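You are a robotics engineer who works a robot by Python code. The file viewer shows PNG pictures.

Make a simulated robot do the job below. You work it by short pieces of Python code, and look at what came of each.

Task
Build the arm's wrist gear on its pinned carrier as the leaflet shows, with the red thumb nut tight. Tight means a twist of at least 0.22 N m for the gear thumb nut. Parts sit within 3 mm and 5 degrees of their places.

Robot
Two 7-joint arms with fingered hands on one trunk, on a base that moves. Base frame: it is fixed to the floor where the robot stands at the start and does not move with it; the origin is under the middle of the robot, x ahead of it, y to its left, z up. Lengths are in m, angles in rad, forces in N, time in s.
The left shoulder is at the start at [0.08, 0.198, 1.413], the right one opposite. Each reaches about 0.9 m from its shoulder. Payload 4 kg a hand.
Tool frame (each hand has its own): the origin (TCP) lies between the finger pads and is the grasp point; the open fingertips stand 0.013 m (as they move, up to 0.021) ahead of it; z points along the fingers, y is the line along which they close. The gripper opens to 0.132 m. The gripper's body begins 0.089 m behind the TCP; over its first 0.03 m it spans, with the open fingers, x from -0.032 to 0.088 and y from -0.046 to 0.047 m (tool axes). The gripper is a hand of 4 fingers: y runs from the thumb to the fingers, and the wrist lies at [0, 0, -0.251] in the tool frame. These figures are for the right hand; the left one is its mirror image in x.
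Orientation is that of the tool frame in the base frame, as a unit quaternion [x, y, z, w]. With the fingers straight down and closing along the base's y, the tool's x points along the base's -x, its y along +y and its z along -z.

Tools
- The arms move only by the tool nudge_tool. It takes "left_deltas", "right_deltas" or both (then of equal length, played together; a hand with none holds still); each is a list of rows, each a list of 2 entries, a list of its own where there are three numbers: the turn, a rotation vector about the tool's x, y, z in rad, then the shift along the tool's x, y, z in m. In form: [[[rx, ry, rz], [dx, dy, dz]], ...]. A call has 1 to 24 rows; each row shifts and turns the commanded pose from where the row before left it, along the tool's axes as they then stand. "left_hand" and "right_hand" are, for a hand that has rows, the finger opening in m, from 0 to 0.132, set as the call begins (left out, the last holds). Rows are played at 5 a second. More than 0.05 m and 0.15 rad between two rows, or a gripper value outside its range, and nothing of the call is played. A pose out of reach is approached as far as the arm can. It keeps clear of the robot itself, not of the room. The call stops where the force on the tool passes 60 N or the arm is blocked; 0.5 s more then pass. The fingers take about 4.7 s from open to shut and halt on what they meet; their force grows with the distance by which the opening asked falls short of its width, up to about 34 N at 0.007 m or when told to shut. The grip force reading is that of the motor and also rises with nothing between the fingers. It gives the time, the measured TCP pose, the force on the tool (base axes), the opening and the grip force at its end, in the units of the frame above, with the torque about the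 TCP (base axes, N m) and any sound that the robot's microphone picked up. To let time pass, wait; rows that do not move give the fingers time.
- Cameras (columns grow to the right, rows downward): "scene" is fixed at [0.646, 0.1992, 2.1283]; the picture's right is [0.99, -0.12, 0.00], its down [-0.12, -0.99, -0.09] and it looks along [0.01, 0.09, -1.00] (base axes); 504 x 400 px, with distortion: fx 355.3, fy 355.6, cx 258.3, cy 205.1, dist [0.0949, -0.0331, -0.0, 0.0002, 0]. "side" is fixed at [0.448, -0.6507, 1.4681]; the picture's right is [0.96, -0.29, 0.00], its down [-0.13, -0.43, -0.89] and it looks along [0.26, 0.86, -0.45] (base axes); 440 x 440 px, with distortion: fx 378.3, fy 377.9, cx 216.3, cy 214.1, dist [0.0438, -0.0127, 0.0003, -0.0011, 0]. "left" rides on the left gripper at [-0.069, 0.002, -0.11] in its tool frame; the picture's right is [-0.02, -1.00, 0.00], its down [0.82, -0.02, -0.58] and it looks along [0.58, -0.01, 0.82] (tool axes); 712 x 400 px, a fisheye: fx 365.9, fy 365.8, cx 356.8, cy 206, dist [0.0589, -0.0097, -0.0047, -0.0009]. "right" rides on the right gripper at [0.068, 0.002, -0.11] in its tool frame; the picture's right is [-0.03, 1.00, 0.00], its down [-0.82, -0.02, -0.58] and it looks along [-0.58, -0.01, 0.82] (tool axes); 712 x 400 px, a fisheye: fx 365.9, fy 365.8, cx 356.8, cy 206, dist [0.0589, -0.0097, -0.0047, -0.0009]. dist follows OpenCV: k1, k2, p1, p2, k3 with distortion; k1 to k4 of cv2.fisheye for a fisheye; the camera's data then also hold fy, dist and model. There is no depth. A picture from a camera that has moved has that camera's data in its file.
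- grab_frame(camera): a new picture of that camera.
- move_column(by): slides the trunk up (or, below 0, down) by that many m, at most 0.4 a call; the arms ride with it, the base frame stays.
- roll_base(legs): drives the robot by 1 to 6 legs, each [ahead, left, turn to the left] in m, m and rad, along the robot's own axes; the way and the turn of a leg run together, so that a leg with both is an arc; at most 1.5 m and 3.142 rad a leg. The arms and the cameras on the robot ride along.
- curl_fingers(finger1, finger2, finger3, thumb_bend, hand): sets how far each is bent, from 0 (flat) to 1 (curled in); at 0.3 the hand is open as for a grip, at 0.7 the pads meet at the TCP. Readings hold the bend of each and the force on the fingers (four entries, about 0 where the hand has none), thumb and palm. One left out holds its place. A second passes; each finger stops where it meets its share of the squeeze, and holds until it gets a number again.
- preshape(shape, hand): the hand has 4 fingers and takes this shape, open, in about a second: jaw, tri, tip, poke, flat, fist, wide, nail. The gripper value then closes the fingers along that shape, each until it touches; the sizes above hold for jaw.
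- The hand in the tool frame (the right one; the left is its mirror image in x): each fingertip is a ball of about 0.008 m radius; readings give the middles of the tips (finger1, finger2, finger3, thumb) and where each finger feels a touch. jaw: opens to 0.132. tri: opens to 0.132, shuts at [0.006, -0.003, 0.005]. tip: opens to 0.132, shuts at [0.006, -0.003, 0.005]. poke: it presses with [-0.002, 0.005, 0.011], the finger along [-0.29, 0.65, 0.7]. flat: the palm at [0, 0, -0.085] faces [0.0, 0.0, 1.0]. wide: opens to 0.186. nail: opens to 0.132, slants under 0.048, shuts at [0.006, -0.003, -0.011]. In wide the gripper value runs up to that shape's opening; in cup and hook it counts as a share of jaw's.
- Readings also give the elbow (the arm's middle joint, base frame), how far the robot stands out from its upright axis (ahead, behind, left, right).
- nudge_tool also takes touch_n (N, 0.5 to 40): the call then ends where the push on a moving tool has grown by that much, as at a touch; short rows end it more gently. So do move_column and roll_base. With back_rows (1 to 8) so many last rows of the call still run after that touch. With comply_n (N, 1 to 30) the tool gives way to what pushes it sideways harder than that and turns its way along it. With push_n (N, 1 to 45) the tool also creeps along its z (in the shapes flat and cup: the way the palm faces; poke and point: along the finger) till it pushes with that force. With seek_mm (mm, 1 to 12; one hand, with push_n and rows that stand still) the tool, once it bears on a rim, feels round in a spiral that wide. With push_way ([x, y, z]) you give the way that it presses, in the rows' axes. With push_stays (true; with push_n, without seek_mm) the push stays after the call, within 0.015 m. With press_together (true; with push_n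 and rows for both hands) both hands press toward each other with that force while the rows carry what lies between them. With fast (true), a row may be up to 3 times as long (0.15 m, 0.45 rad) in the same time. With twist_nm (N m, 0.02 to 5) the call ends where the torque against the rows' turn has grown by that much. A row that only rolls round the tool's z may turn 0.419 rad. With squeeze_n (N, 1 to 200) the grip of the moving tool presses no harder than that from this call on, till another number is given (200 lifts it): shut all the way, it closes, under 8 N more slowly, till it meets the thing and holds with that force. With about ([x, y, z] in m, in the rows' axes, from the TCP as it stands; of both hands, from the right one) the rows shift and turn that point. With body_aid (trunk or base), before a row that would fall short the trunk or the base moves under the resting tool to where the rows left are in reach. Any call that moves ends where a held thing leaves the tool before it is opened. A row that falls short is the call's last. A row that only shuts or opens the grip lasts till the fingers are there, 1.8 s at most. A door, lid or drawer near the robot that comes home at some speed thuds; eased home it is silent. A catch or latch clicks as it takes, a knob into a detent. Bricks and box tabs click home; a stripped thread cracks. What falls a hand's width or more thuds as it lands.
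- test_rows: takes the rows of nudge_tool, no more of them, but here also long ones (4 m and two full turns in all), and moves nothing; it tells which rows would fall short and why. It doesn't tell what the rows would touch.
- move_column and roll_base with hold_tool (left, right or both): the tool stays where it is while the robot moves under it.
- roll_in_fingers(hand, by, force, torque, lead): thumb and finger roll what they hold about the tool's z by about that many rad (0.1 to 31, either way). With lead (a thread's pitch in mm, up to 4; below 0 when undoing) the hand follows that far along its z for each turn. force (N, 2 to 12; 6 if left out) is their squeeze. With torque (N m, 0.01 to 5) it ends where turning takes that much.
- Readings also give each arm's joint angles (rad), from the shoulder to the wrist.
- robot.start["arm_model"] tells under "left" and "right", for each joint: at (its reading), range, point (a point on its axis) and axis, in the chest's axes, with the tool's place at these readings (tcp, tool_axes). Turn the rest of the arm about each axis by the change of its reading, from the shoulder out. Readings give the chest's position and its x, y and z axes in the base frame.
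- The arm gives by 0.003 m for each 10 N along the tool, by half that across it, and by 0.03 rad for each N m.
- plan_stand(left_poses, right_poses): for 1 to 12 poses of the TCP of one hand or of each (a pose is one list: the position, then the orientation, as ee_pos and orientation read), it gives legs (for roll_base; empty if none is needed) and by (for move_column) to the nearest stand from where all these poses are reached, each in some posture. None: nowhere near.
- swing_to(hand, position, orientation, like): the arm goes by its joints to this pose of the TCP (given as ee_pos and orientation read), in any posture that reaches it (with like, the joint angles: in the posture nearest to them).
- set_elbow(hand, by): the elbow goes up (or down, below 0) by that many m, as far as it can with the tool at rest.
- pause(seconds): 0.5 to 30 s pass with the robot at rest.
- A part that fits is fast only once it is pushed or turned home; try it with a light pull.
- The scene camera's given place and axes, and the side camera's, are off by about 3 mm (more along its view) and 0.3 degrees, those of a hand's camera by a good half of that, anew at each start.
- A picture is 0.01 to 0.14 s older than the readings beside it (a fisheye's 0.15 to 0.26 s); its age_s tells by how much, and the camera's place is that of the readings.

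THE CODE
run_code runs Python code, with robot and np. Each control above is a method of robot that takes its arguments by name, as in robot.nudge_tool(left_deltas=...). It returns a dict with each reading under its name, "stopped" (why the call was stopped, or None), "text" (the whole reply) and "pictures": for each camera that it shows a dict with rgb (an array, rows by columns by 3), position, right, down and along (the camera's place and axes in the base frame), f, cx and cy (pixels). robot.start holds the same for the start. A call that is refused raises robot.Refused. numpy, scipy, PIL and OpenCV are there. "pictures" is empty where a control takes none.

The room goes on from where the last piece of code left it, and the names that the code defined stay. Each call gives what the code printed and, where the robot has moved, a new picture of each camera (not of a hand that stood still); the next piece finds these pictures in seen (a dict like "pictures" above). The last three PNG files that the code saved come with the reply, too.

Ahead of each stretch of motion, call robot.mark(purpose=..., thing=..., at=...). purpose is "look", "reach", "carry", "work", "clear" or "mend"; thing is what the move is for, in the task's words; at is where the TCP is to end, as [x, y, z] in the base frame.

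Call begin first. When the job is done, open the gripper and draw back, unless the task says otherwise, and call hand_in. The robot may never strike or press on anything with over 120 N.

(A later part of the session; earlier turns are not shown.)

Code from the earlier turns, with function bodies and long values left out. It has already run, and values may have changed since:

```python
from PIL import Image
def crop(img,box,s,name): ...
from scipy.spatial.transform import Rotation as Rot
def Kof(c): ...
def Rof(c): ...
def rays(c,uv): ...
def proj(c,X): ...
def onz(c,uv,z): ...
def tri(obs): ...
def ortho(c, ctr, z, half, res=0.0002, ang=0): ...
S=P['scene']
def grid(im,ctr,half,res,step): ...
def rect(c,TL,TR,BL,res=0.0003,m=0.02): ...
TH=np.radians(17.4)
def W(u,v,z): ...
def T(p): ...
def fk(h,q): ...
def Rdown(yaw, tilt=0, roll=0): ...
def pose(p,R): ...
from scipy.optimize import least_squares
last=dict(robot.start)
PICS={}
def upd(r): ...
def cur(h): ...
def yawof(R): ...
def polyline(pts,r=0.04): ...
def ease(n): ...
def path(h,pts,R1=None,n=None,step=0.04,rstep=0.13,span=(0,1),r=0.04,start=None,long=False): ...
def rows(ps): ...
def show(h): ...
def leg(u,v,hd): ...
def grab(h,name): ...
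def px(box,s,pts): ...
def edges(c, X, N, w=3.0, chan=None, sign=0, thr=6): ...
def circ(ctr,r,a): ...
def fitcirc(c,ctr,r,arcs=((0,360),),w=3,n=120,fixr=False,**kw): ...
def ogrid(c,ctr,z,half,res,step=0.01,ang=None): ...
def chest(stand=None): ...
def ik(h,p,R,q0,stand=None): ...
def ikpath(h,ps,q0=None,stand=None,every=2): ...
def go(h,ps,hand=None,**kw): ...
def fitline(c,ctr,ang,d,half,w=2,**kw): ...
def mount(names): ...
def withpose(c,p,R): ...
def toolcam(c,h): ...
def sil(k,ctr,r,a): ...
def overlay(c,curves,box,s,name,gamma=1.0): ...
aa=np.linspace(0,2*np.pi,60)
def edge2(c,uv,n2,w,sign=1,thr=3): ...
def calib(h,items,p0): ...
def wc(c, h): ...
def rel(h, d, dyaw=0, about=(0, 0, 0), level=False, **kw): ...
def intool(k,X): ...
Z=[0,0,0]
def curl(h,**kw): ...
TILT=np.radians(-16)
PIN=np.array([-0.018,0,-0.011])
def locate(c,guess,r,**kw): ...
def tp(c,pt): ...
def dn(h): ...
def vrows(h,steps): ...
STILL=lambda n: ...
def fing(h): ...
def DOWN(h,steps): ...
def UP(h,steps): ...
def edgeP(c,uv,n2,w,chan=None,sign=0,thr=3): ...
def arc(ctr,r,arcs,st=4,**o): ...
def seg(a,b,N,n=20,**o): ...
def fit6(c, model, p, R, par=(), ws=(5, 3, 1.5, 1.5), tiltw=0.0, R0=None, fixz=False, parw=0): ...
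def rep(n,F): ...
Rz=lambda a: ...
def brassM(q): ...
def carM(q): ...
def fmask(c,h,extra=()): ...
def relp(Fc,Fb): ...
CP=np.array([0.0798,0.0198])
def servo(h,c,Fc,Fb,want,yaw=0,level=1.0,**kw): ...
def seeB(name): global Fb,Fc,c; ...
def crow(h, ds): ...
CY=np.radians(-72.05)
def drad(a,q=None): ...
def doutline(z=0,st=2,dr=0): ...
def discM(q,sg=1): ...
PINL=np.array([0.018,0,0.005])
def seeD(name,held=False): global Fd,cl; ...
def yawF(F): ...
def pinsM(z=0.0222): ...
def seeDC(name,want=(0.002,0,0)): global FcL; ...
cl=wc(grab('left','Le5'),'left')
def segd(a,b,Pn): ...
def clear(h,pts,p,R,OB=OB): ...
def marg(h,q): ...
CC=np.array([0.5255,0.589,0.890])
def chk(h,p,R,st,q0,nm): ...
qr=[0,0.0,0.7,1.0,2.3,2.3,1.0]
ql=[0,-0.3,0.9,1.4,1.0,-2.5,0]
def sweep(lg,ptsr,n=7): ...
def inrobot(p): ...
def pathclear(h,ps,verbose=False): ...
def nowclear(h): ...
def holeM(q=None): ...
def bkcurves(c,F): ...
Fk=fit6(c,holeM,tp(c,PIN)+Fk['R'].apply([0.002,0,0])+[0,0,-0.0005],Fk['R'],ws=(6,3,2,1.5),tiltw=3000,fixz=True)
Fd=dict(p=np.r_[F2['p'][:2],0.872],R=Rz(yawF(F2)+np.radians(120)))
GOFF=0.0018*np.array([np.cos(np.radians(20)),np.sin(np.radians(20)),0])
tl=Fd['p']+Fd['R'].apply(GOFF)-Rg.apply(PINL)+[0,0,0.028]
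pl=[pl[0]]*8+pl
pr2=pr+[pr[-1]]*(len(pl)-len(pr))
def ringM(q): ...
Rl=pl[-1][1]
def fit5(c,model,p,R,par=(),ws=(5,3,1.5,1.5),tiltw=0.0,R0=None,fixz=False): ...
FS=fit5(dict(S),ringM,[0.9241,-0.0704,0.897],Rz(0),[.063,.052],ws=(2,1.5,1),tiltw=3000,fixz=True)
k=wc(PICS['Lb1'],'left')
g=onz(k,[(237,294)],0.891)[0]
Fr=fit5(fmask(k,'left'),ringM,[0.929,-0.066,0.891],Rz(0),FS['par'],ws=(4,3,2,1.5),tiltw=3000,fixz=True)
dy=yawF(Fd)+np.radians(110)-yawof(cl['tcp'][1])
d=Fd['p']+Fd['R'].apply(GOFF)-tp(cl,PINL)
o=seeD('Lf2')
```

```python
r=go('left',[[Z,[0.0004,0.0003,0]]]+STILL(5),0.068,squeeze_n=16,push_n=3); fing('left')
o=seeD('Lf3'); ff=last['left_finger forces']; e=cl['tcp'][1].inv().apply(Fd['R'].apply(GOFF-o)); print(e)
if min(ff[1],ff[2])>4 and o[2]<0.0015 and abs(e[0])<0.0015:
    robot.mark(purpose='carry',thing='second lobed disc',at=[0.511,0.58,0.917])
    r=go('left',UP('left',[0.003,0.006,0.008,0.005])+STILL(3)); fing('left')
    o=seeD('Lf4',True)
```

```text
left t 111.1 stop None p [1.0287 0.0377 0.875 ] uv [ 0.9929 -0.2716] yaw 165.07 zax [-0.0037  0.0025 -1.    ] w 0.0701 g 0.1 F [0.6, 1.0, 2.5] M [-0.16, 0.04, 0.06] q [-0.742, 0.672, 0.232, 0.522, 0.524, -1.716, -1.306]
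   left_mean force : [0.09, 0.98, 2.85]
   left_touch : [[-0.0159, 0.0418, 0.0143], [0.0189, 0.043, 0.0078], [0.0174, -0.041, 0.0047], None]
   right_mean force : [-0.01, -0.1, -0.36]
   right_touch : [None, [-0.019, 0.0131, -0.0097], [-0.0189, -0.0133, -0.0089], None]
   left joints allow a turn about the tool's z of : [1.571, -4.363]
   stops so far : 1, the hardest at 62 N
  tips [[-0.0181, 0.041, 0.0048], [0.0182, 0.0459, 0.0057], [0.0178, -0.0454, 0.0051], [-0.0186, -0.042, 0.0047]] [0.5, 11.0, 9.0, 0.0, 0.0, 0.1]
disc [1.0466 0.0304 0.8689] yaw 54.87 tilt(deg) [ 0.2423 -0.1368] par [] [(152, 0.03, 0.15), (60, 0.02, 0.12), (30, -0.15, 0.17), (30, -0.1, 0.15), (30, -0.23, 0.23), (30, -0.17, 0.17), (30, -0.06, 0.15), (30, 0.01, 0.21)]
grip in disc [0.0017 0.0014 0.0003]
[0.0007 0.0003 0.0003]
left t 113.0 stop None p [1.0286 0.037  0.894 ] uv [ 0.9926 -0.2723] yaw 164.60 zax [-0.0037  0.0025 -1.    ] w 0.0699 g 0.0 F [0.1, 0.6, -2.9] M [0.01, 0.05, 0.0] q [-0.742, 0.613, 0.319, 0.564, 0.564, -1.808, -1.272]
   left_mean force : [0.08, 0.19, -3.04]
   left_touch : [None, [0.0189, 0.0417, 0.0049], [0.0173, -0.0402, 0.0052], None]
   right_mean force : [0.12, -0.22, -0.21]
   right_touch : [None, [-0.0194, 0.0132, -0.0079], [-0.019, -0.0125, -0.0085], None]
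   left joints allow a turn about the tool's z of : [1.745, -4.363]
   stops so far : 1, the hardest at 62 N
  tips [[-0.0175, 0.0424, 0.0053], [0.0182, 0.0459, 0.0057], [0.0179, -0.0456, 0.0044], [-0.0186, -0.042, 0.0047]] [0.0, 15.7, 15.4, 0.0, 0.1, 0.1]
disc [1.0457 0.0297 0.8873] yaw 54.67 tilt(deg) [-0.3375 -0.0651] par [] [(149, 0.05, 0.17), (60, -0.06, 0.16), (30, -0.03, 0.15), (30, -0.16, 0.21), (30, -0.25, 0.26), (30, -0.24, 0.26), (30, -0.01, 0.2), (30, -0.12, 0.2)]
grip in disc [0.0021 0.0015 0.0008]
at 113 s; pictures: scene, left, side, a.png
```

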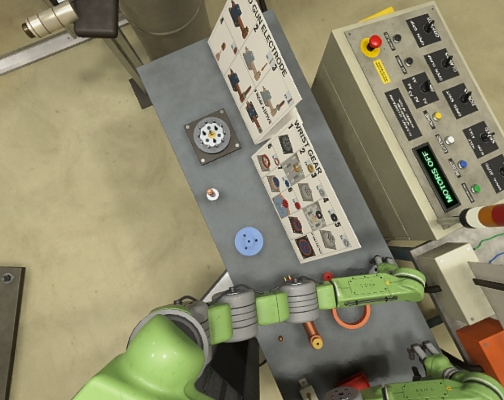

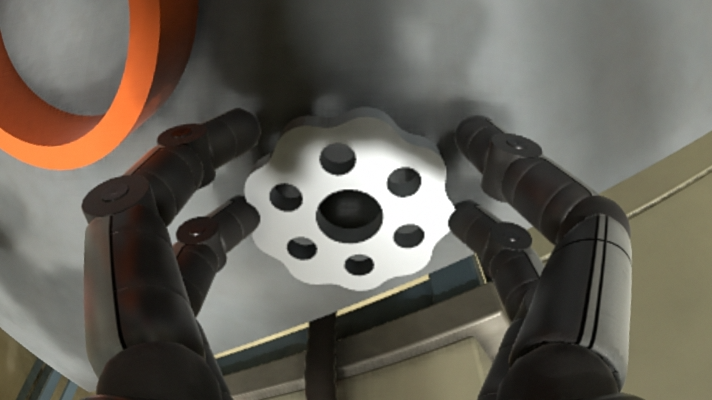

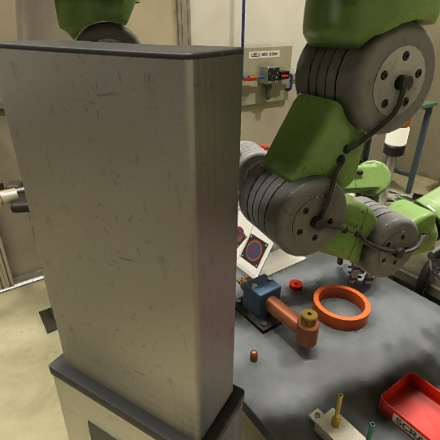

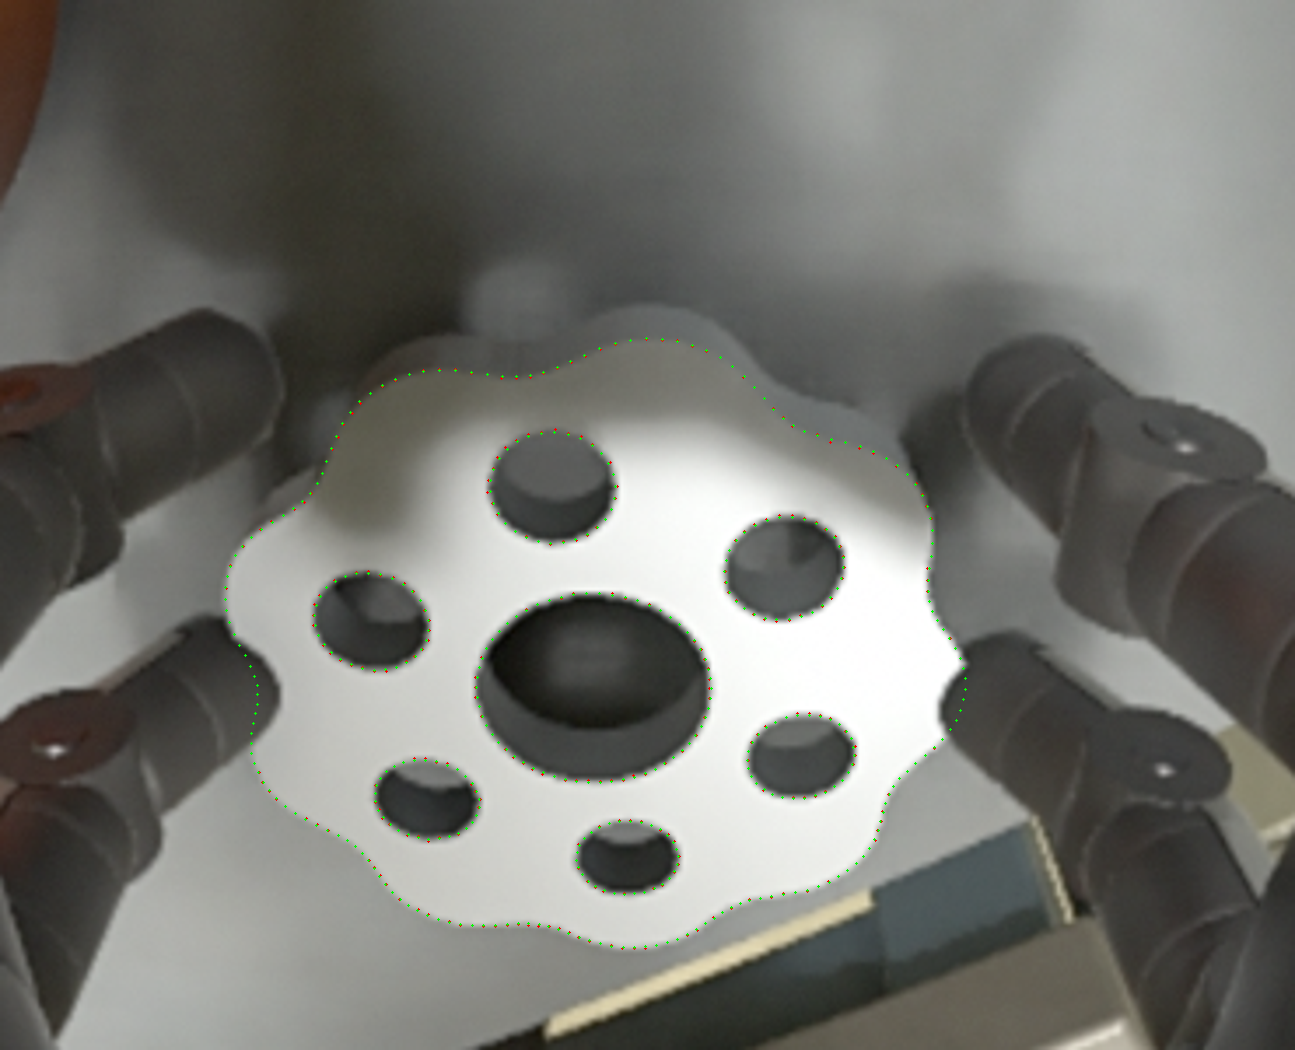

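```python
for st in[(0.32,0.17,np.radians(10),1.42),(0.33,0.18,np.radians(12),1.42),(0.33,0.18,np.radians(12),1.39)]:
    print(np.round(st,2))
    Rk=Rdown(CY+np.radians(60),TILT); chk('right',CC+[0,0,0.023]-Rk.apply(PIN),Rk,st,qr,'black')
    Rk=Rdown(np.radians(218)); chk('left',CC+[0,0,0.023]-Rk.apply(PINL),Rk,st,ql,'disc')
    chk('right',W(0.865,-0.340,0.885),Rdown(TH),st,qr,'ring')
    chk('right',W(0.844,-0.218,0.88),Rdown(TH+np.pi/2),st,qr,'red')
    chk('right',W(0.645,0.005,0.885),Rdown(TH),st,qr,'blue')
    chk('left',W(0.645,0.005,0.885),Rdown(TH+np.pi),st,ql,'blueL')
SA=(0.33,0.18,np.radians(12)); lg=leg(*SA); sweep(lg,[[0.36,-0.39,1.0],[0.34,0.19,1.02],[-0.08,-0.16,0]])
```

```text
[0.32 0.17 0.17 1.42]
   black [-0.76  0.29  0.37  1.03  2.69  2.13  2.33] 0.0 0.17 elb [0.54 0.13 1.15] 0.141
   disc [-0.11 -0.56  0.85  1.53  0.84 -2.3  -0.44] 0.0 0.56 elb [0.36 0.38 1.13] 0.104
   ring [0.82 0.56 0.33 0.58 2.59 1.78 0.37] 0.0 0.27 elb [ 0.63 -0.16  1.2 ] 0.116
   red [ 0.64  0.02  0.87  0.65  2.54  1.87 -1.06] 0.0 0.32 elb [ 0.57 -0.08  1.18] 0.026
   blue [ 0.1  -0.81  0.76  1.74  2.43  2.09  0.93] 0.0 0.34 elb [ 0.34 -0.02  1.13] 0.101
   blueL [-1.1   0.16  0.52  0.97  0.68 -2.03  0.03] 0.0 0.77 elb [0.46 0.25 1.15] 0.101
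[0.33 0.18 0.21 1.42]
   black [-0.74  0.2   0.41  1.12  2.66  2.18  2.32] 0.0 0.2 elb [0.54 0.13 1.14] 0.141
   disc [-0.18 -0.57  0.86  1.54  0.84 -2.3  -0.4 ] 0.0 0.56 elb [0.36 0.39 1.13] 0.104
   ring [0.9  0.53 0.36 0.59 2.58 1.79 0.32] 0.0 0.28 elb [ 0.63 -0.15  1.2 ] 0.116
   red [ 0.72 -0.02  0.91  0.66  2.54  1.88 -1.11] 0.0 0.32 elb [ 0.58 -0.07  1.17] 0.026
   blue [ 0.2  -0.85  0.74  1.8   2.44  2.07  0.88] 0.0 0.3 elb [0.34 0.   1.14] 0.101
   blueL [-1.15  0.19  0.5   0.95  0.67 -2.02  0.04] 0.0 0.71 elb [0.46 0.25 1.15] 0.101
[0.33 0.18 0.21 1.39]
   black [-0.74  0.19  0.46  1.16  2.58  2.31  2.26] 0.0 0.28 elb [0.54 0.13 1.11] 0.141
   disc [-0.18 -0.66  1.03  1.49  0.9  -2.38 -0.34] 0.0 0.48 elb [0.36 0.39 1.11] 0.104
   ring [0.9  0.48 0.48 0.61 2.53 1.91 0.27] 0.0 0.34 elb [ 0.63 -0.15  1.17] 0.116
   red [ 0.72 -0.07  1.05  0.63  2.5   1.95 -1.15] 0.0 0.36 elb [ 0.58 -0.07  1.16] 0.026
   blue [ 0.2  -0.94  0.87  1.8   2.39  2.16  0.83] 0.0 0.21 elb [0.34 0.   1.12] 0.101
   blueL [-1.15  0.16  0.6   0.96  0.74 -2.13  0.11] 0.0 0.72 elb [0.46 0.25 1.13] 0.101
[ 0.471 -0.318] [array([ 0.96, -0.52]), array([ 0.7, -0. ]), array([ 0.47, -0.5 ])]
[ 0.44  -0.237] [array([ 0.92, -0.46]), array([0.68, 0.07]), array([ 0.43, -0.42])]
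[ 0.411 -0.156] [array([ 0.89, -0.39]), array([0.66, 0.14]), array([ 0.39, -0.33])]
[ 0.386 -0.073] [array([ 0.85, -0.33]), array([0.65, 0.21]), array([ 0.36, -0.25])]
[0.364 0.011] [array([ 0.82, -0.26]), array([0.64, 0.29]), array([ 0.33, -0.17])]
[0.346 0.095] [array([ 0.79, -0.2 ]), array([0.63, 0.36]), array([ 0.31, -0.08])]
[0.33 0.18] [array([ 0.76, -0.13]), array([0.62, 0.44]), array([0.29, 0.01])]
at 113 s; pictures: none, as the robot has not moved
```

```python
p,R=cur('left'); hd=last['robot x, y, heading'][2]
pl=path('left',[p+[0,0,0.11],W(0.72,-0.24,1.02),inrobot([0.35,0.26,1.02])],Rz(np.radians(218+13-164.6))*R,span=(0.15,1),step=0.042,r=0.08)
p,R=cur('right')
pr=path('right',[inrobot([0.32,-0.37,1.0])],Rdown(yawof(R),np.radians(-3)),n=5); pr=[pr[0]]*(len(pl)-len(pr))+pr
m=pathclear('left',pl); t=robot.test_rows(left_deltas=rows(pl),right_deltas=rows(pr))['text']; print(len(pl),t)
if 'every row' in t and m>0.02:
    r=upd(robot.nudge_tool(left_deltas=rows(pl),right_deltas=rows(pr))); show('right');fing('right');show('left');fing('left')
    o=seeD('Lf5',True)
```

```text
q [ 0.24 -0.91  1.44  1.44  1.07 -2.61 -0.59] err 0.0 {'up': 0.175, 'fore': 0.064, 'wr': 0.083, 'hand': 0.075, 'cam': 0.071, 'fing': 0.033}
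19 left hand would fall short: row 17, 18 (row 17: the arm would meet the robot's body; short by 0.028 m and 0.052 rad; no clear posture reaches the last pose from here; it does with the base 0.071 m ahead and 0.071 to the left; it does with the tool turned by [0.157, 0.209, 0.0] rad about the base axes; with body_aid the robot looks for a place from which the rows are in reach)
left fingertips at the last pose, as now bent (base frame): [[0.648, 0.224, 1.015], [0.674, 0.249, 1.015], [0.603, 0.306, 1.015], [0.583, 0.276, 1.015]]
right fingertips at the last pose, as now bent (base frame): [[1.011, -0.206, 1.012], [1.047, -0.202, 1.01], [1.05, -0.238, 1.01], [1.014, -0.24, 1.012]]
at 113 s; pictures: scene, side
```

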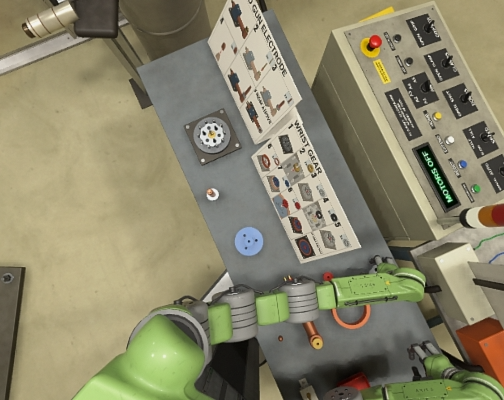

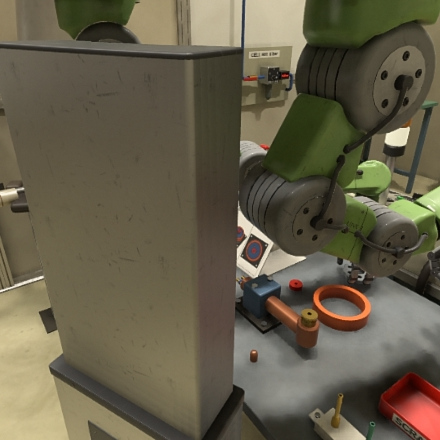

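```python
p,R=cur('left')
pl=path('left',[p+[0,0,0.11],W(0.73,-0.24,1.02),inrobot([0.39,0.26,1.015])],Rz(np.radians(218+13-164.6))*R,span=(0.15,1),step=0.042,r=0.08)
p,R=cur('right')
pr=path('right',[inrobot([0.32,-0.37,1.0])],Rdown(yawof(R),np.radians(-3)),n=5); pr=[pr[0]]*(len(pl)-len(pr))+pr
m=pathclear('left',pl); t=robot.test_rows(left_deltas=rows(pl),right_deltas=rows(pr))['text']; print(len(pl),t)
if 'every row' in t and m>0.02:
    r=upd(robot.nudge_tool(left_deltas=rows(pl),right_deltas=rows(pr))); show('right');fing('right');show('left');fing('left')
    o=seeD('Lf5',True)
```

```text
q [ 0.21 -0.74  1.43  1.27  1.05 -2.58 -0.58] err 0.0 {'up': 0.175, 'fore': 0.064, 'wr': 0.083, 'hand': 0.075, 'cam': 0.071, 'fing': 0.033}
19 left hand would fall short: row 17, 18 (row 17: the arm would meet the robot's body; short by 0.02 m and 0.035 rad; another posture of the arm reaches the last pose; with body_aid the robot looks for a place from which the rows are in reach)
left fingertips at the last pose, as now bent (base frame): [[0.678, 0.251, 1.01], [0.704, 0.276, 1.01], [0.633, 0.333, 1.01], [0.612, 0.303, 1.01]]
right fingertips at the last pose, as now bent (base frame): [[1.011, -0.206, 1.012], [1.047, -0.202, 1.01], [1.05, -0.238, 1.01], [1.014, -0.24, 1.012]]
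at 113 s; pictures: scene, side
```

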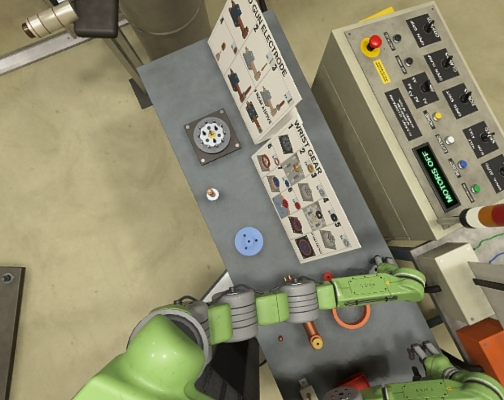

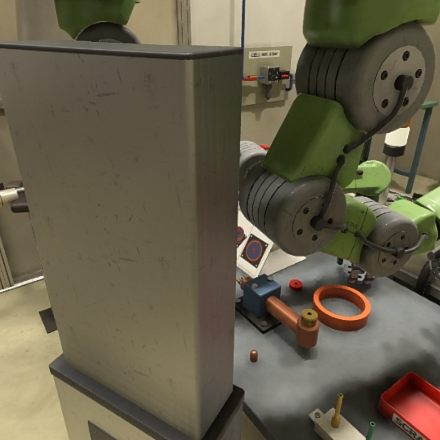

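```python
for yy in(0.21,0.18,0.14):
    p,R=cur('left')
    pl=path('left',[p+[0,0,0.11],W(0.73,-0.25,1.02),inrobot([0.385,yy,1.018])],Rz(np.radians(218+13-164.6))*R,span=(0.15,1),step=0.042,r=0.08)
    p,R=cur('right')
    pr=path('right',[inrobot([0.32,-0.37,1.0])],Rdown(yawof(R),np.radians(-3)),n=5); pr=[pr[0]]*(len(pl)-len(pr))+pr
    t=robot.test_rows(left_deltas=rows(pl),right_deltas=rows(pr))['text']; print(yy,len(pl),t[:150])
    if 'every row' in t: break
m=pathclear('left',pl)
SA=(0.305,0.18,np.radians(12)); lg=leg(*SA); sweep(lg,[[0.32,-0.37,1.0],[0.385,yy,1.02]])
if 'every row' in t and m>0.02:
    r=upd(robot.nudge_tool(left_deltas=rows(pl),right_deltas=rows(pr))); show('right');fing('right');show('left');fing('left')
    o=seeD('Lf5',True)
    if o[2]<0.0016 and min(last['left_finger forces'][1:3])>6 and min(last['right_finger forces'][1:3])>3:
        robot.mark(purpose='carry',thing='black cam',at=[0.505,0.595,0.905])
        r=upd(robot.roll_base(legs=[lg])); show('right');fing('right');show('left');fing('left')
        print(T(np.r_[last['robot x, y, heading'][:2],0]),last['chest position'])
        o=seeD('Lf6',True)
```

```text
0.21 18 every row is in reach
left fingertips at the last pose, as now bent (base frame): [[0.707, 0.21, 1.013], [0.733, 0.236, 1.013], [0.662, 0.293, 1.013],
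q [ 0.05 -0.82  1.48  1.3   1.04 -2.57 -0.44] err 0.0 {'up': 0.175, 'fore': 0.064, 'wr': 0.086, 'hand': 0.077, 'cam': 0.071, 'fing': 0.037}
[ 0.471 -0.318] [array([ 0.92, -0.52]), array([0.73, 0.03])]
[ 0.435 -0.238] [array([ 0.87, -0.46]), array([0.71, 0.1 ])]
[ 0.403 -0.156] [array([ 0.83, -0.39]), array([0.69, 0.18])]
[ 0.374 -0.074] [array([ 0.79, -0.32]), array([0.67, 0.25])]
[0.348 0.01 ] [array([ 0.76, -0.26]), array([0.66, 0.32])]
[0.325 0.095] [array([ 0.73, -0.19]), array([0.65, 0.39])]
[0.305 0.18 ] [array([ 0.69, -0.12]), array([0.64, 0.47])]
right t 117.1 stop stopped in row 17 (right hand): the arm was blocked (hand on something outside); the commanded pose is now the measured one p [ 1.0397 -0.2186  1.0009] uv [ 0.9268 -0.5195] yaw 4.69 zax [-0.0696 -0.0089 -0.9975] w 0.0187 g 0.0 F [-0.4, 0.0, -1.2] M [0.01, -0.02, 0.03] q [0.621, -0.709, 1.384, 1.271, 1.99, 2.702, 0.457]
  tips [[0.0182, 0.017, -0.0108], [-0.0177, 0.0182, -0.0114], [-0.0177, -0.0179, -0.0108], [0.018, -0.0169, -0.0109]] [0.0, 20.1, 20.0, 0.1, 0.0, 0.0]
left t 117.1 stop stopped in row 17 (right hand): the arm was blocked (hand on something outside); the commanded pose is now the measured one p [0.6947 0.2214 1.0188] uv [0.7291 0.0035] yaw -132.46 zax [ 0.0002 -0.0152 -0.9999] w 0.0698 g 0.1 F [0.2, -0.1, -3.6] M [-0.05, 0.06, -0.02] q [-0.037, -0.892, 1.497, 1.354, 1.068, -2.588, -0.387]
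  tips [[-0.0175, 0.0424, 0.0053], [0.0172, 0.0454, 0.0052], [0.0179, -0.0456, 0.0044], [-0.0186, -0.042, 0.0047]] [0.0, 22.4, 21.7, 0.0, 0.0, 0.0]
disc [0.7084 0.2336 1.0125] yaw 117.90 tilt(deg) [-0.4245  0.393 ] par [] [(85, 0.06, 0.26), (58, -0.14, 0.22), (30, -0.34, 0.34), (27, -0.42, 0.42), (24, -0.0, 0.2), (29, -0.31, 0.31), (24, -0.06, 0.16), (24, -0.15, 0.21)]
grip in disc [0.0018 0.0011 0.0005]
right t 121.0 stop None p [0.7052 0.103  1.0001] uv [ 0.7037 -0.1126] yaw -8.27 zax [-0.0659  0.0028 -0.9978] w 0.0187 g 0.0 F [0.3, 0.3, -0.1] M [0.0, 0.01, 0.0] q [0.623, -0.684, 1.354, 1.299, 1.927, 2.773, 0.393]
  tips [[0.0182, 0.017, -0.0108], [-0.0177, 0.0182, -0.0114], [-0.0177, -0.0179, -0.0108], [0.018, -0.0169, -0.0109]] [0.1, 21.3, 21.1, 0.0, 0.0, 0.1]
left t 121.0 stop None p [0.464  0.6084 1.0169] uv [0.6247 0.4418] yaw -145.45 zax [-0.0023 -0.0196 -0.9998] w 0.0698 g 0.2 F [0.5, 0.2, -2.5] M [-0.05, 0.03, -0.02] q [-0.038, -0.911, 1.532, 1.335, 1.063, -2.583, -0.389]
  tips [[-0.0175, 0.0424, 0.0053], [0.0172, 0.0454, 0.0052], [0.0179, -0.0456, 0.0044], [-0.0186, -0.042, 0.0047]] [0.0, 22.2, 21.7, 0.0, 0.0, 0.0]
[0.3049 0.1804 0.    ] [0.2341, 0.2691, 1.4056]
disc [0.4813 0.6167 1.0112] yaw 104.99 tilt(deg) [-0.2193  0.6291] par [] [(74, 0.08, 0.2), (60, -0.16, 0.21), (22, -0.27, 0.27), (30, -0.53, 0.53), (23, -0.2, 0.27), (26, -0.07, 0.22), (30, -0.11, 0.15), (30, -0.11, 0.23)]
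grip in disc [0.0018 0.0011 0.0004]
at 121 s; pictures: scene, right, left, side, a.png
```

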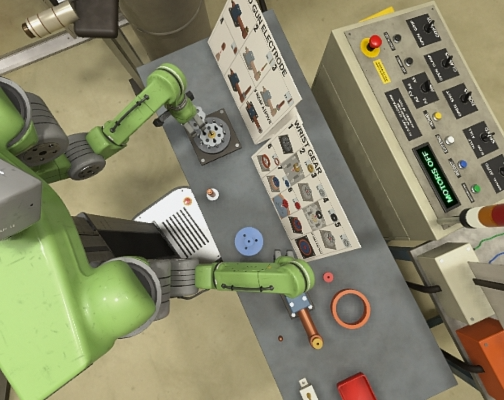

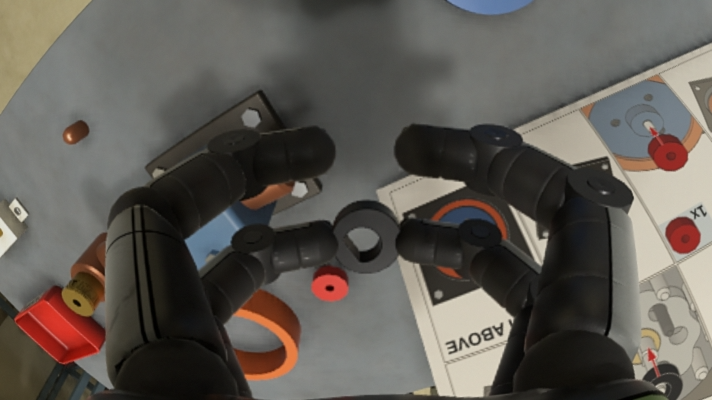

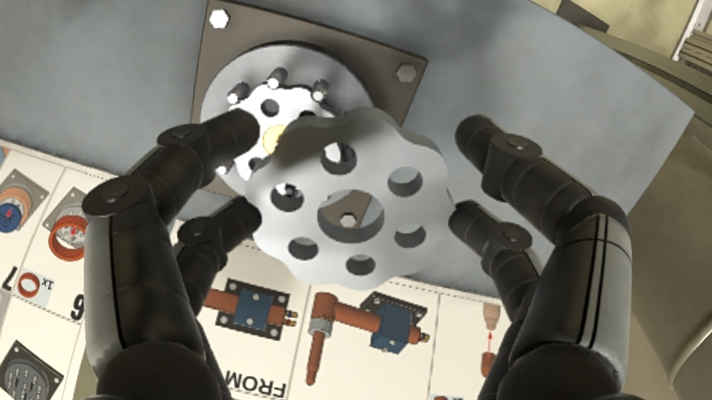

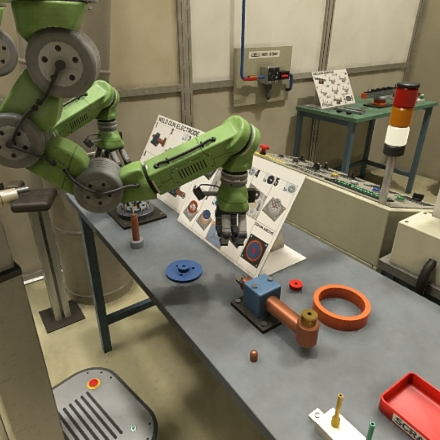

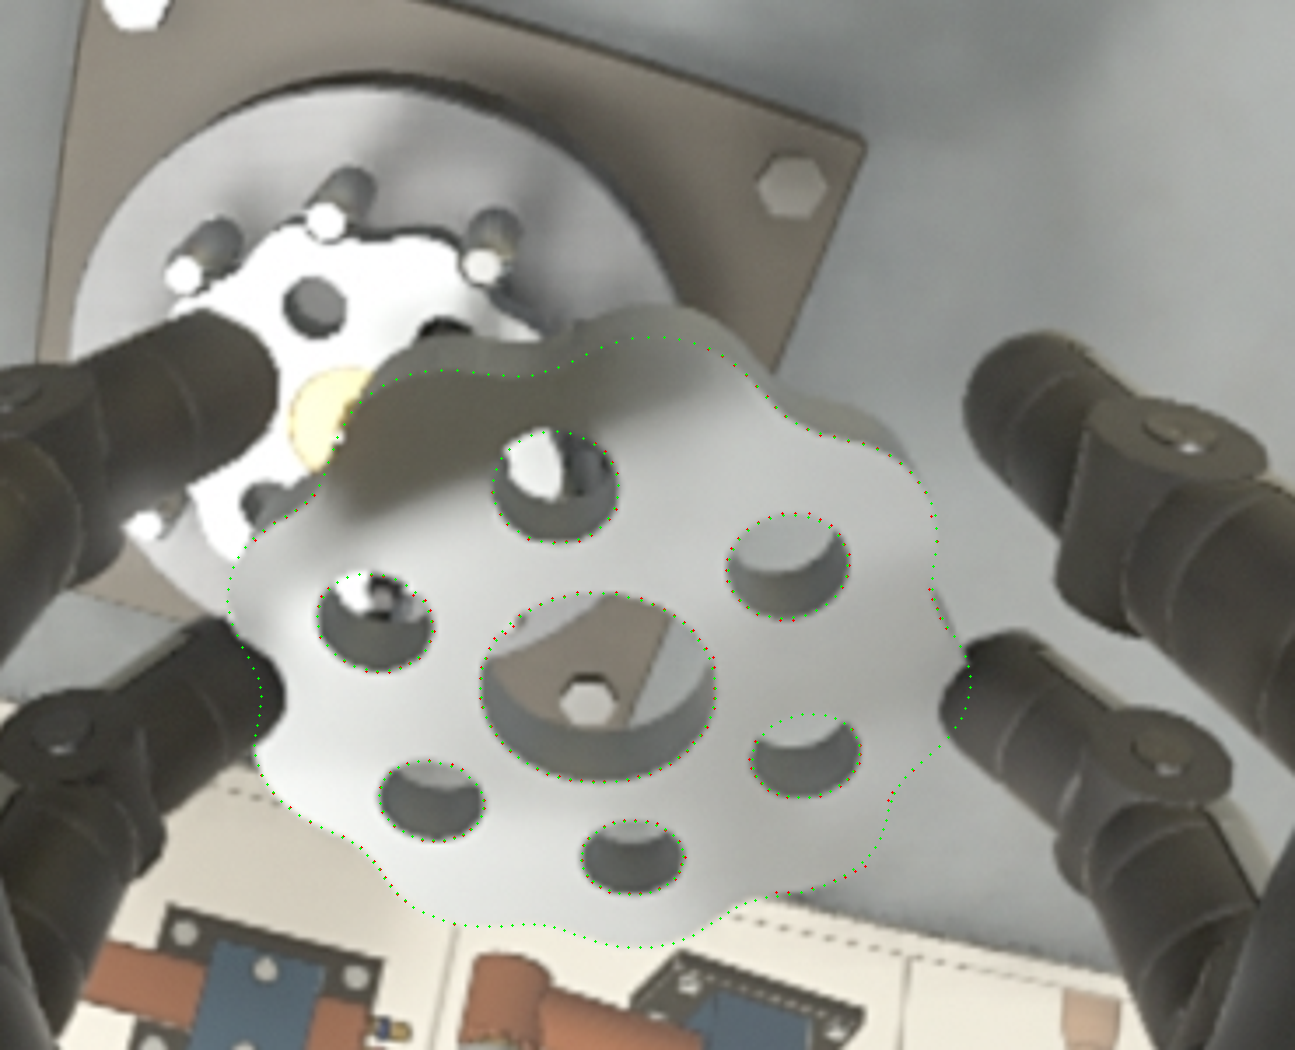

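```python
c=wc(grab('right','Rk7'),'right')
Rp=Rdown(CY+np.radians(60),TILT)
tgt=CC+[0,0,0.082]+Rz(CY).apply([-0.002,0,0])-Rp.apply(PIN)
pr=path('right',[W(0.715,0.08,1.005),np.r_[tgt[:2],1.0],tgt],Rp,span=(0.4,0.95),step=0.04,r=0.05)
p,R=cur('left')
pl=path('left',[W(0.69,0.50,1.0),W(0.70,0.61,0.975)],Rdown(np.radians(217.5)),n=9,r=0.08); pl+=[pl[-1]]*(len(pr)-len(pl))
t=robot.test_rows(left_deltas=rows(pl),right_deltas=rows(pr))['text']; print(len(pr),t)
m=pathclear('right',pr)
if 'every row' in t and m>0.02:
    r=upd(robot.nudge_tool(left_deltas=rows(pl)+STILL(2),right_deltas=rows(pr)+STILL(2))); show('right');fing('right');show('left');fing('left')
    c=wc(grab('right','Rl0'),'right')
    Image.fromarray(np.hstack([np.array(crop((255*(PICS[n]['rgb']/255.)**0.6).astype(np.uint8),(315,185,415,285),6,'a.png')) for n in('Rk6','Rk7','Rl0')])).save('a.png')
```

```text
17 right hand would fall short: row 3, 4, 5, 6, 7, 8, 9, 10, 11, 12, 13, 14 (row 3: the arm would meet the robot's body; short by 0.006 m and 0.0 rad; another posture of the arm reaches the last pose; with body_aid the robot looks for a place from which the rows are in reach)
left fingertips at the last pose, as now bent (base frame): [[0.498, 0.745, 0.971], [0.529, 0.765, 0.971], [0.474, 0.836, 0.971], [0.447, 0.812, 0.971]]
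right fingertips at the last pose, as now bent (base frame): [[0.495, 0.611, 0.984], [0.529, 0.605, 0.974], [0.521, 0.57, 0.973], [0.487, 0.578, 0.983]]
q [-0.69  0.23  0.51  1.16  2.45  2.51  2.09] err 0.0 {'up': 0.286, 'fore': 0.188, 'wr': 0.152, 'hand': 0.121, 'cam': 0.212, 'fing': 0.078}
at 122 s; pictures: scene, side
```

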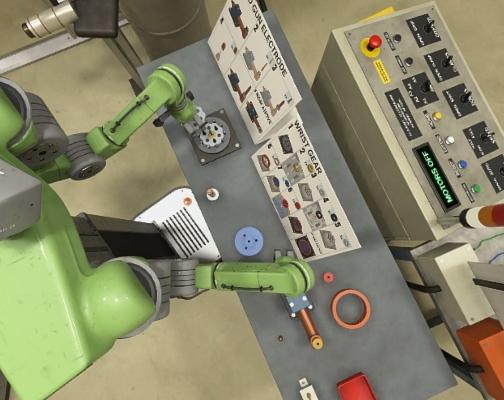

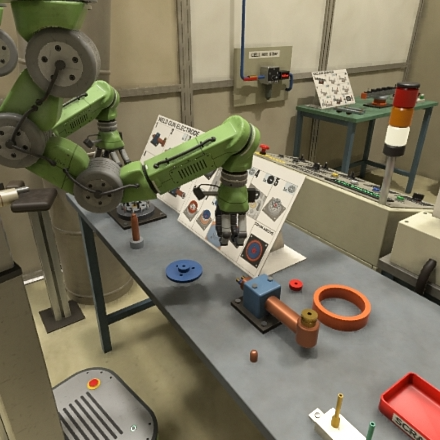

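```python
p,R=cur('right'); ok=[]
for uu,zz,sp in((0.735,0.99,(0.0,0.6)),(0.735,0.975,(0,0.4)),(0.75,1.0,(0.3,0.9)),(0.745,0.985,(0.1,0.7)),(0.72,0.965,(0,0.35))):
    pr=path('right',[W(uu,-0.05,zz),W(uu,0.18,zz),np.r_[tgt[:2],0.985],tgt],Rp,span=sp,step=0.04,r=0.05)
    t=robot.test_rows(right_deltas=rows(pr))['text']; print(uu,zz,sp,len(pr),t[:170])
    if 'every row' in t: ok.append((pathclear('right',pr),pr))
```

```text
0.735 0.99 (0.0, 0.6) 17 every row is in reach
right fingertips at the last pose, as now bent (base frame): [[0.495, 0.611, 0.983], [0.529, 0.605, 0.973], [0.521, 0.57, 0.973], [0.488, 0.578, 0.9
q [-0.69  0.23  0.52  1.16  2.45  2.51  2.09] err 0.0 {'up': 0.286, 'fore': 0.127, 'wr': 0.1, 'hand': 0.081, 'cam': 0.173, 'fing': 0.049}
0.735 0.975 (0, 0.4) 17 every row is in reach
right fingertips at the last pose, as now bent (base frame): [[0.495, 0.611, 0.984], [0.529, 0.605, 0.974], [0.521, 0.57, 0.973], [0.488, 0.578, 0.9
q [-0.69  0.25  0.47  1.2   2.43  2.53  2.08] err 0.0 {'up': 0.284, 'fore': 0.11, 'wr': 0.086, 'hand': 0.069, 'cam': 0.162, 'fing': 0.04}
0.75 1.0 (0.3, 0.9) 18 every row is in reach
right fingertips at the last pose, as now bent (base frame): [[0.495, 0.611, 0.984], [0.529, 0.605, 0.974], [0.521, 0.57, 0.974], [0.488, 0.578, 0.9
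q [-0.69  0.25  0.46  1.2   2.43  2.53  2.08] err 0.0 {'up': 0.284, 'fore': 0.142, 'wr': 0.108, 'hand': 0.081, 'cam': 0.173, 'fing': 0.042}
0.745 0.985 (0.1, 0.7) 18 every row is in reach
right fingertips at the last pose, as now bent (base frame): [[0.494, 0.612, 0.983], [0.528, 0.605, 0.973], [0.521, 0.57, 0.973], [0.487, 0.578, 0.9
q [-0.69  0.25  0.47  1.2   2.44  2.53  2.08] err 0.0 {'up': 0.284, 'fore': 0.123, 'wr': 0.095, 'hand': 0.073, 'cam': 0.165, 'fing': 0.038}
0.72 0.965 (0, 0.35) 17 every row is in reach
right fingertips at the last pose, as now bent (base frame): [[0.495, 0.611, 0.984], [0.529, 0.605, 0.974], [0.521, 0.57, 0.973], [0.488, 0.578, 0.9
q [-0.69  0.26  0.44  1.22  2.43  2.54  2.07] err 0.0 {'up': 0.283, 'fore': 0.118, 'wr': 0.094, 'hand': 0.077, 'cam': 0.17, 'fing': 0.048}
at 122 s; pictures: scene, side
```

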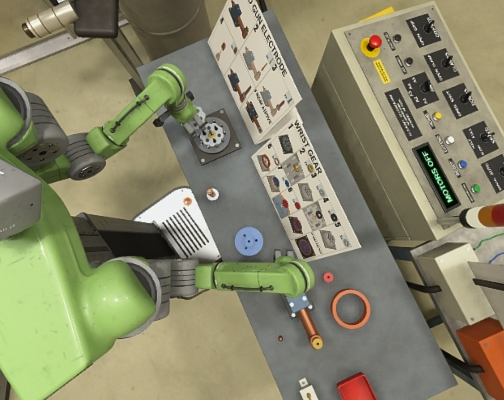

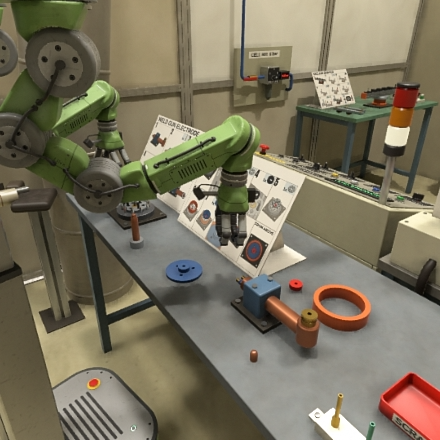

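```python
pr=ok[0][1]; pl=pl[:10]; pl+=[pl[-1]]*(len(pr)-len(pl))
t=robot.test_rows(left_deltas=rows(pl),right_deltas=rows(pr))['text']; print(len(pr),t[:200])
if 'every row' in t:
    r=upd(robot.nudge_tool(left_deltas=rows(pl)+STILL(2),right_deltas=rows(pr)+STILL(2))); show('right');fing('right');show('left');fing('left')
    c=wc(grab('right','Rl0'),'right')
    Image.fromarray(np.hstack([np.array(crop((255*(PICS[n]['rgb']/255.)**0.6).astype(np.uint8),(315,185,415,285),6,'a.png')) for n in('Rk6','Rk7','Rl0')])).save('a.png')
```

```text
17 every row is in reach
left fingertips at the last pose, as now bent (base frame): [[0.498, 0.745, 0.971], [0.529, 0.765, 0.971], [0.474, 0.836, 0.971], [0.447, 0.812, 0.971]]
right fingertips at the l
right t 126.2 stop None p [0.5066 0.5916 0.9669] uv [0.6603 0.413 ] yaw -11.91 zax [-0.2685  0.0599 -0.9614] w 0.0187 g 0.1 F [0.4, 0.0, -0.1] M [0.01, -0.02, -0.01] q [-0.689, 0.082, 0.834, 0.909, 2.55, 2.354, 2.183]
  tips [[0.0182, 0.017, -0.0108], [-0.0177, 0.0182, -0.0114], [-0.0177, -0.0179, -0.0108], [0.018, -0.0169, -0.0109]] [0.0, 23.0, 23.0, 0.1, 0.0, 0.0]
left t 126.2 stop None p [0.4866 0.7906 0.9744] uv [0.7008 0.6089] yaw -142.80 zax [-0.0051  0.0025 -1.    ] w 0.0698 g 0.1 F [-0.6, 0.8, -3.0] M [0.0, -0.02, 0.01] q [0.326, -0.227, 1.124, 0.983, 0.902, -2.398, -0.855]
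  tips [[-0.0175, 0.0424, 0.0053], [0.0172, 0.0454, 0.0052], [0.0179, -0.0456, 0.0044], [-0.0186, -0.042, 0.0047]] [0.0, 22.2, 21.6, 0.1, 0.1, 0.0]
at 126 s; pictures: scene, right, left, side, a.png
```

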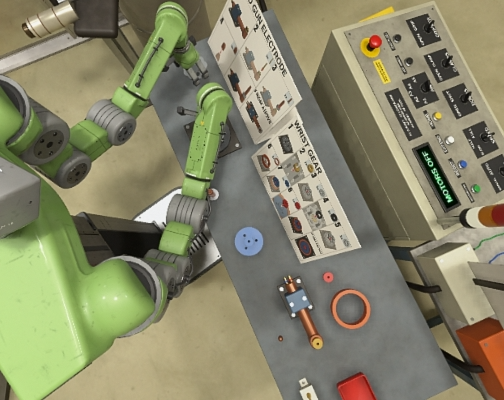

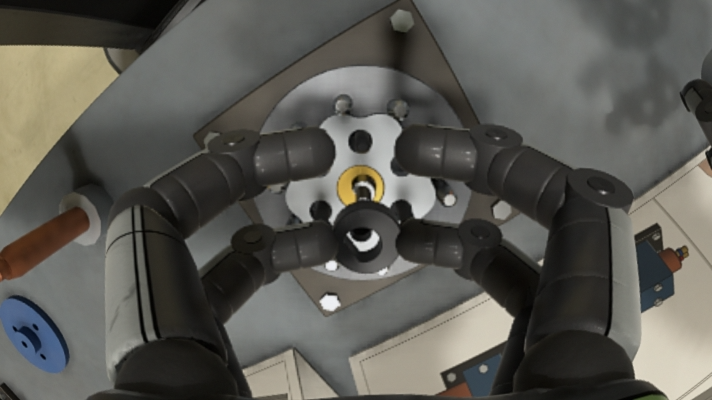

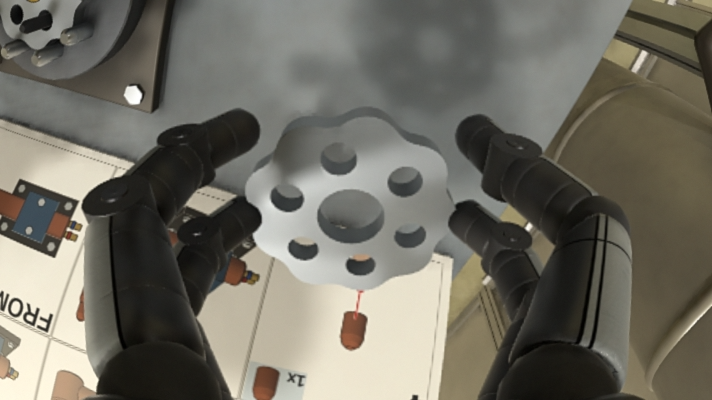

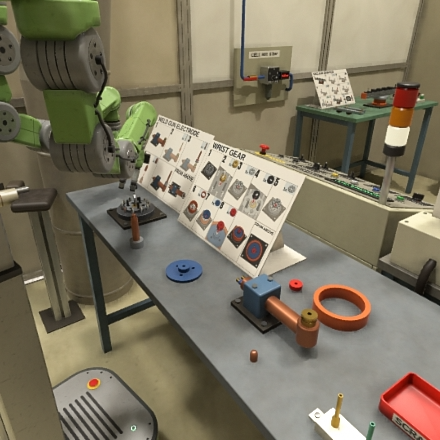

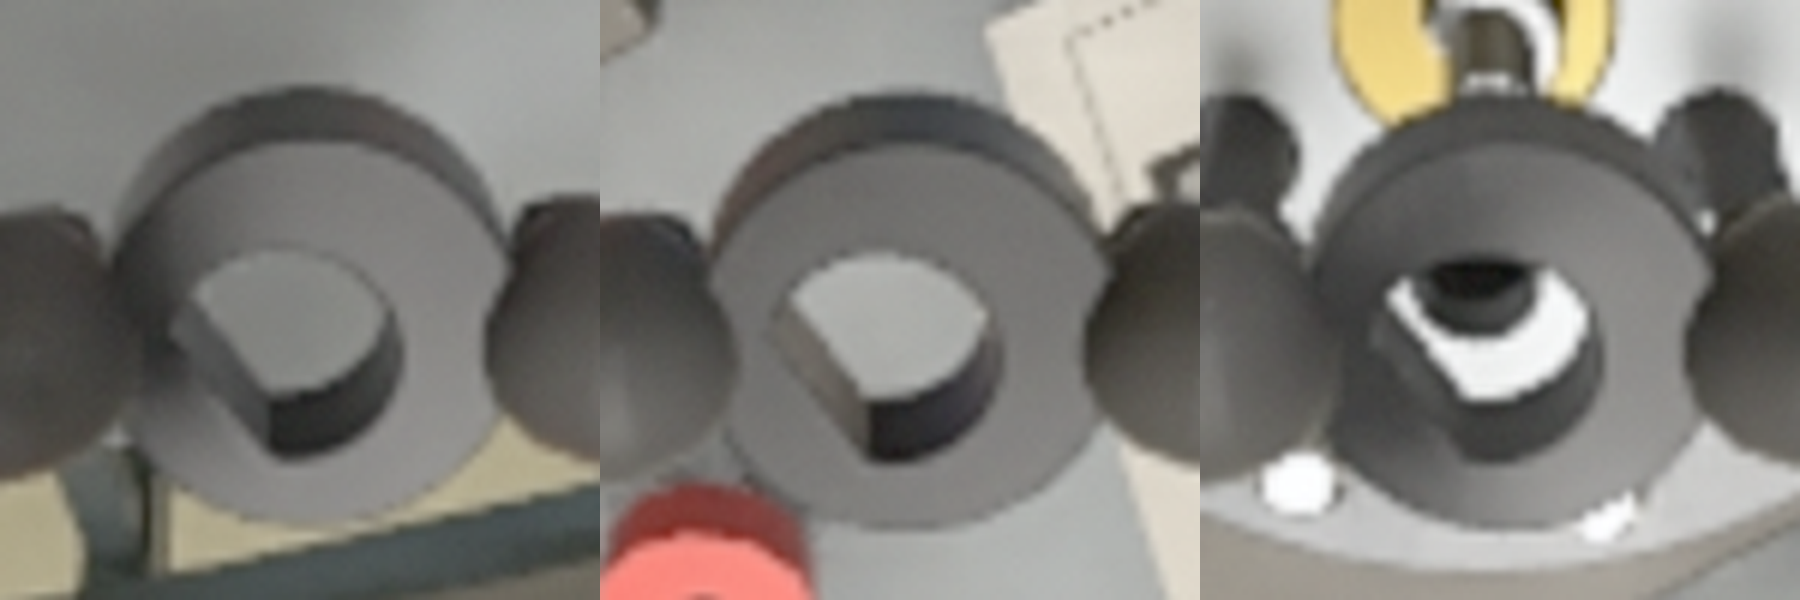

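```python
def blackM(q=None):
    t=0.0095; ro=0.0130; rh=0.00665; e=-0.002
    return [arc([e,0,-t],ro,((190,290),),sign=1),arc([e,0,0],ro,((0,120),),sign=1,thr=2),arc([e,0,0],ro-0.0002,((185,295),),sign=-1,thr=1.5),
            arc([0,0,0],rh,((185,295),),6,sign=-1),arc([0,0,-t],rh,((55,135),),5,sign=-1),seg([.0046,-.0035,-t],[.0046,.004,-t],[1,0,0],25,sign=-1),arc([0,0,0],rh+0.0001,((55,150),),6,sign=1,thr=1.5)]
def held(k,Ft): return dict(p=k['tcp'][0]+k['tcp'][1].apply(Ft['p']),R=k['tcp'][1]*Ft['R'])
def inhand(k,F): return dict(p=intool(k,F['p']),R=k['tcp'][1].inv()*F['R'])
Ft0=inhand(wc(PICS['Rk5'],'right'),Fk)
c=wc(PICS['Rl0'],'right'); Fs=[]
for n in('Rk6','Rk7','Rl0'):
    k=wc(PICS[n],'right'); g=held(k,Ft0); F=fit6(k,blackM,g['p'],g['R'],ws=(3,2,1.5,1.5)); Ft=inhand(k,F); Fs.append(Ft); G=dict(F,**held(c,Ft)); rep(n,G)
    if n=='Rk7': overlay(k,[F['e'],F['m']],(315,185,415,285),9,'b.png',0.6)
Ft=dict(p=(Fs[1]['p']+Fs[2]['p'])/2,R=Rot.from_quat([f['R'].as_quat() for f in Fs[1:]]).mean()); Fb=dict(F,**held(c,Ft))
print(Fb['p']+Fb['R'].apply([-0.002,0,0])-tp(c,PIN))
Fc=fit6(fmask(c,'right',[Fb['m']]),lambda q:carM(CP),CC,Rz(CY),ws=(8,5,3,2,1.5),tiltw=200,R0=Rz(0)); rep('car',Fc); relp(Fc,Fb)
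overlay(c,[Fc['e'],F['e'],proj(c,Fc['p']+Fc['R'].apply(circ([0.002,0,0.0095],0.013,aa)[0]))],(180,0,550,330),3.5,'a.png',0.7)
```

```text
Rk6 [0.5273 0.5867 0.973 ] yaw -66.59 tilt(deg) [0.4582 1.1836] par [] [(25, -0.34, 0.34), (26, 0.21, 0.21), (26, 0.21, 0.33), (11, -0.32, 0.33), (16, -0.19, 0.19), (25, -0.06, 0.2), (16, -0.48, 0.48)]
Rk7 [0.5275 0.5867 0.973 ] yaw -66.93 tilt(deg) [-0.5387  1.5343] par [] [(25, -0.18, 0.25), (24, 0.34, 0.37), (23, 0.11, 0.2), (13, -0.45, 0.45), (16, -0.21, 0.21), (25, -0.0, 0.2), (16, -0.41, 0.41)]
Rl0 [0.5276 0.5869 0.9729] yaw -65.31 tilt(deg) [-0.5644  3.1421] par [] [(25, -0.29, 0.33), (30, 0.32, 0.39), (20, 0.16, 0.24), (7, 0.16, 0.25), (16, -0.36, 0.36), (25, -0.07, 0.2), (16, -0.22, 0.22)]
[0.0007 0.0002 0.0002]
car [0.5267 0.5879 0.8894] yaw -72.09 tilt(deg) [-0.0124  0.0649] par [] [(86, -0.01, 0.16), (7, -0.3, 0.3), (22, 0.02, 0.28), (19, -0.0, 0.15), (39, -0.0, 0.41)]
rel mm [ 1.4087  0.4657 83.495 ] yaw,pitch,roll [ 5.9544 -2.3282 -0.1916]
at 126 s; pictures: b.png, a.png
```

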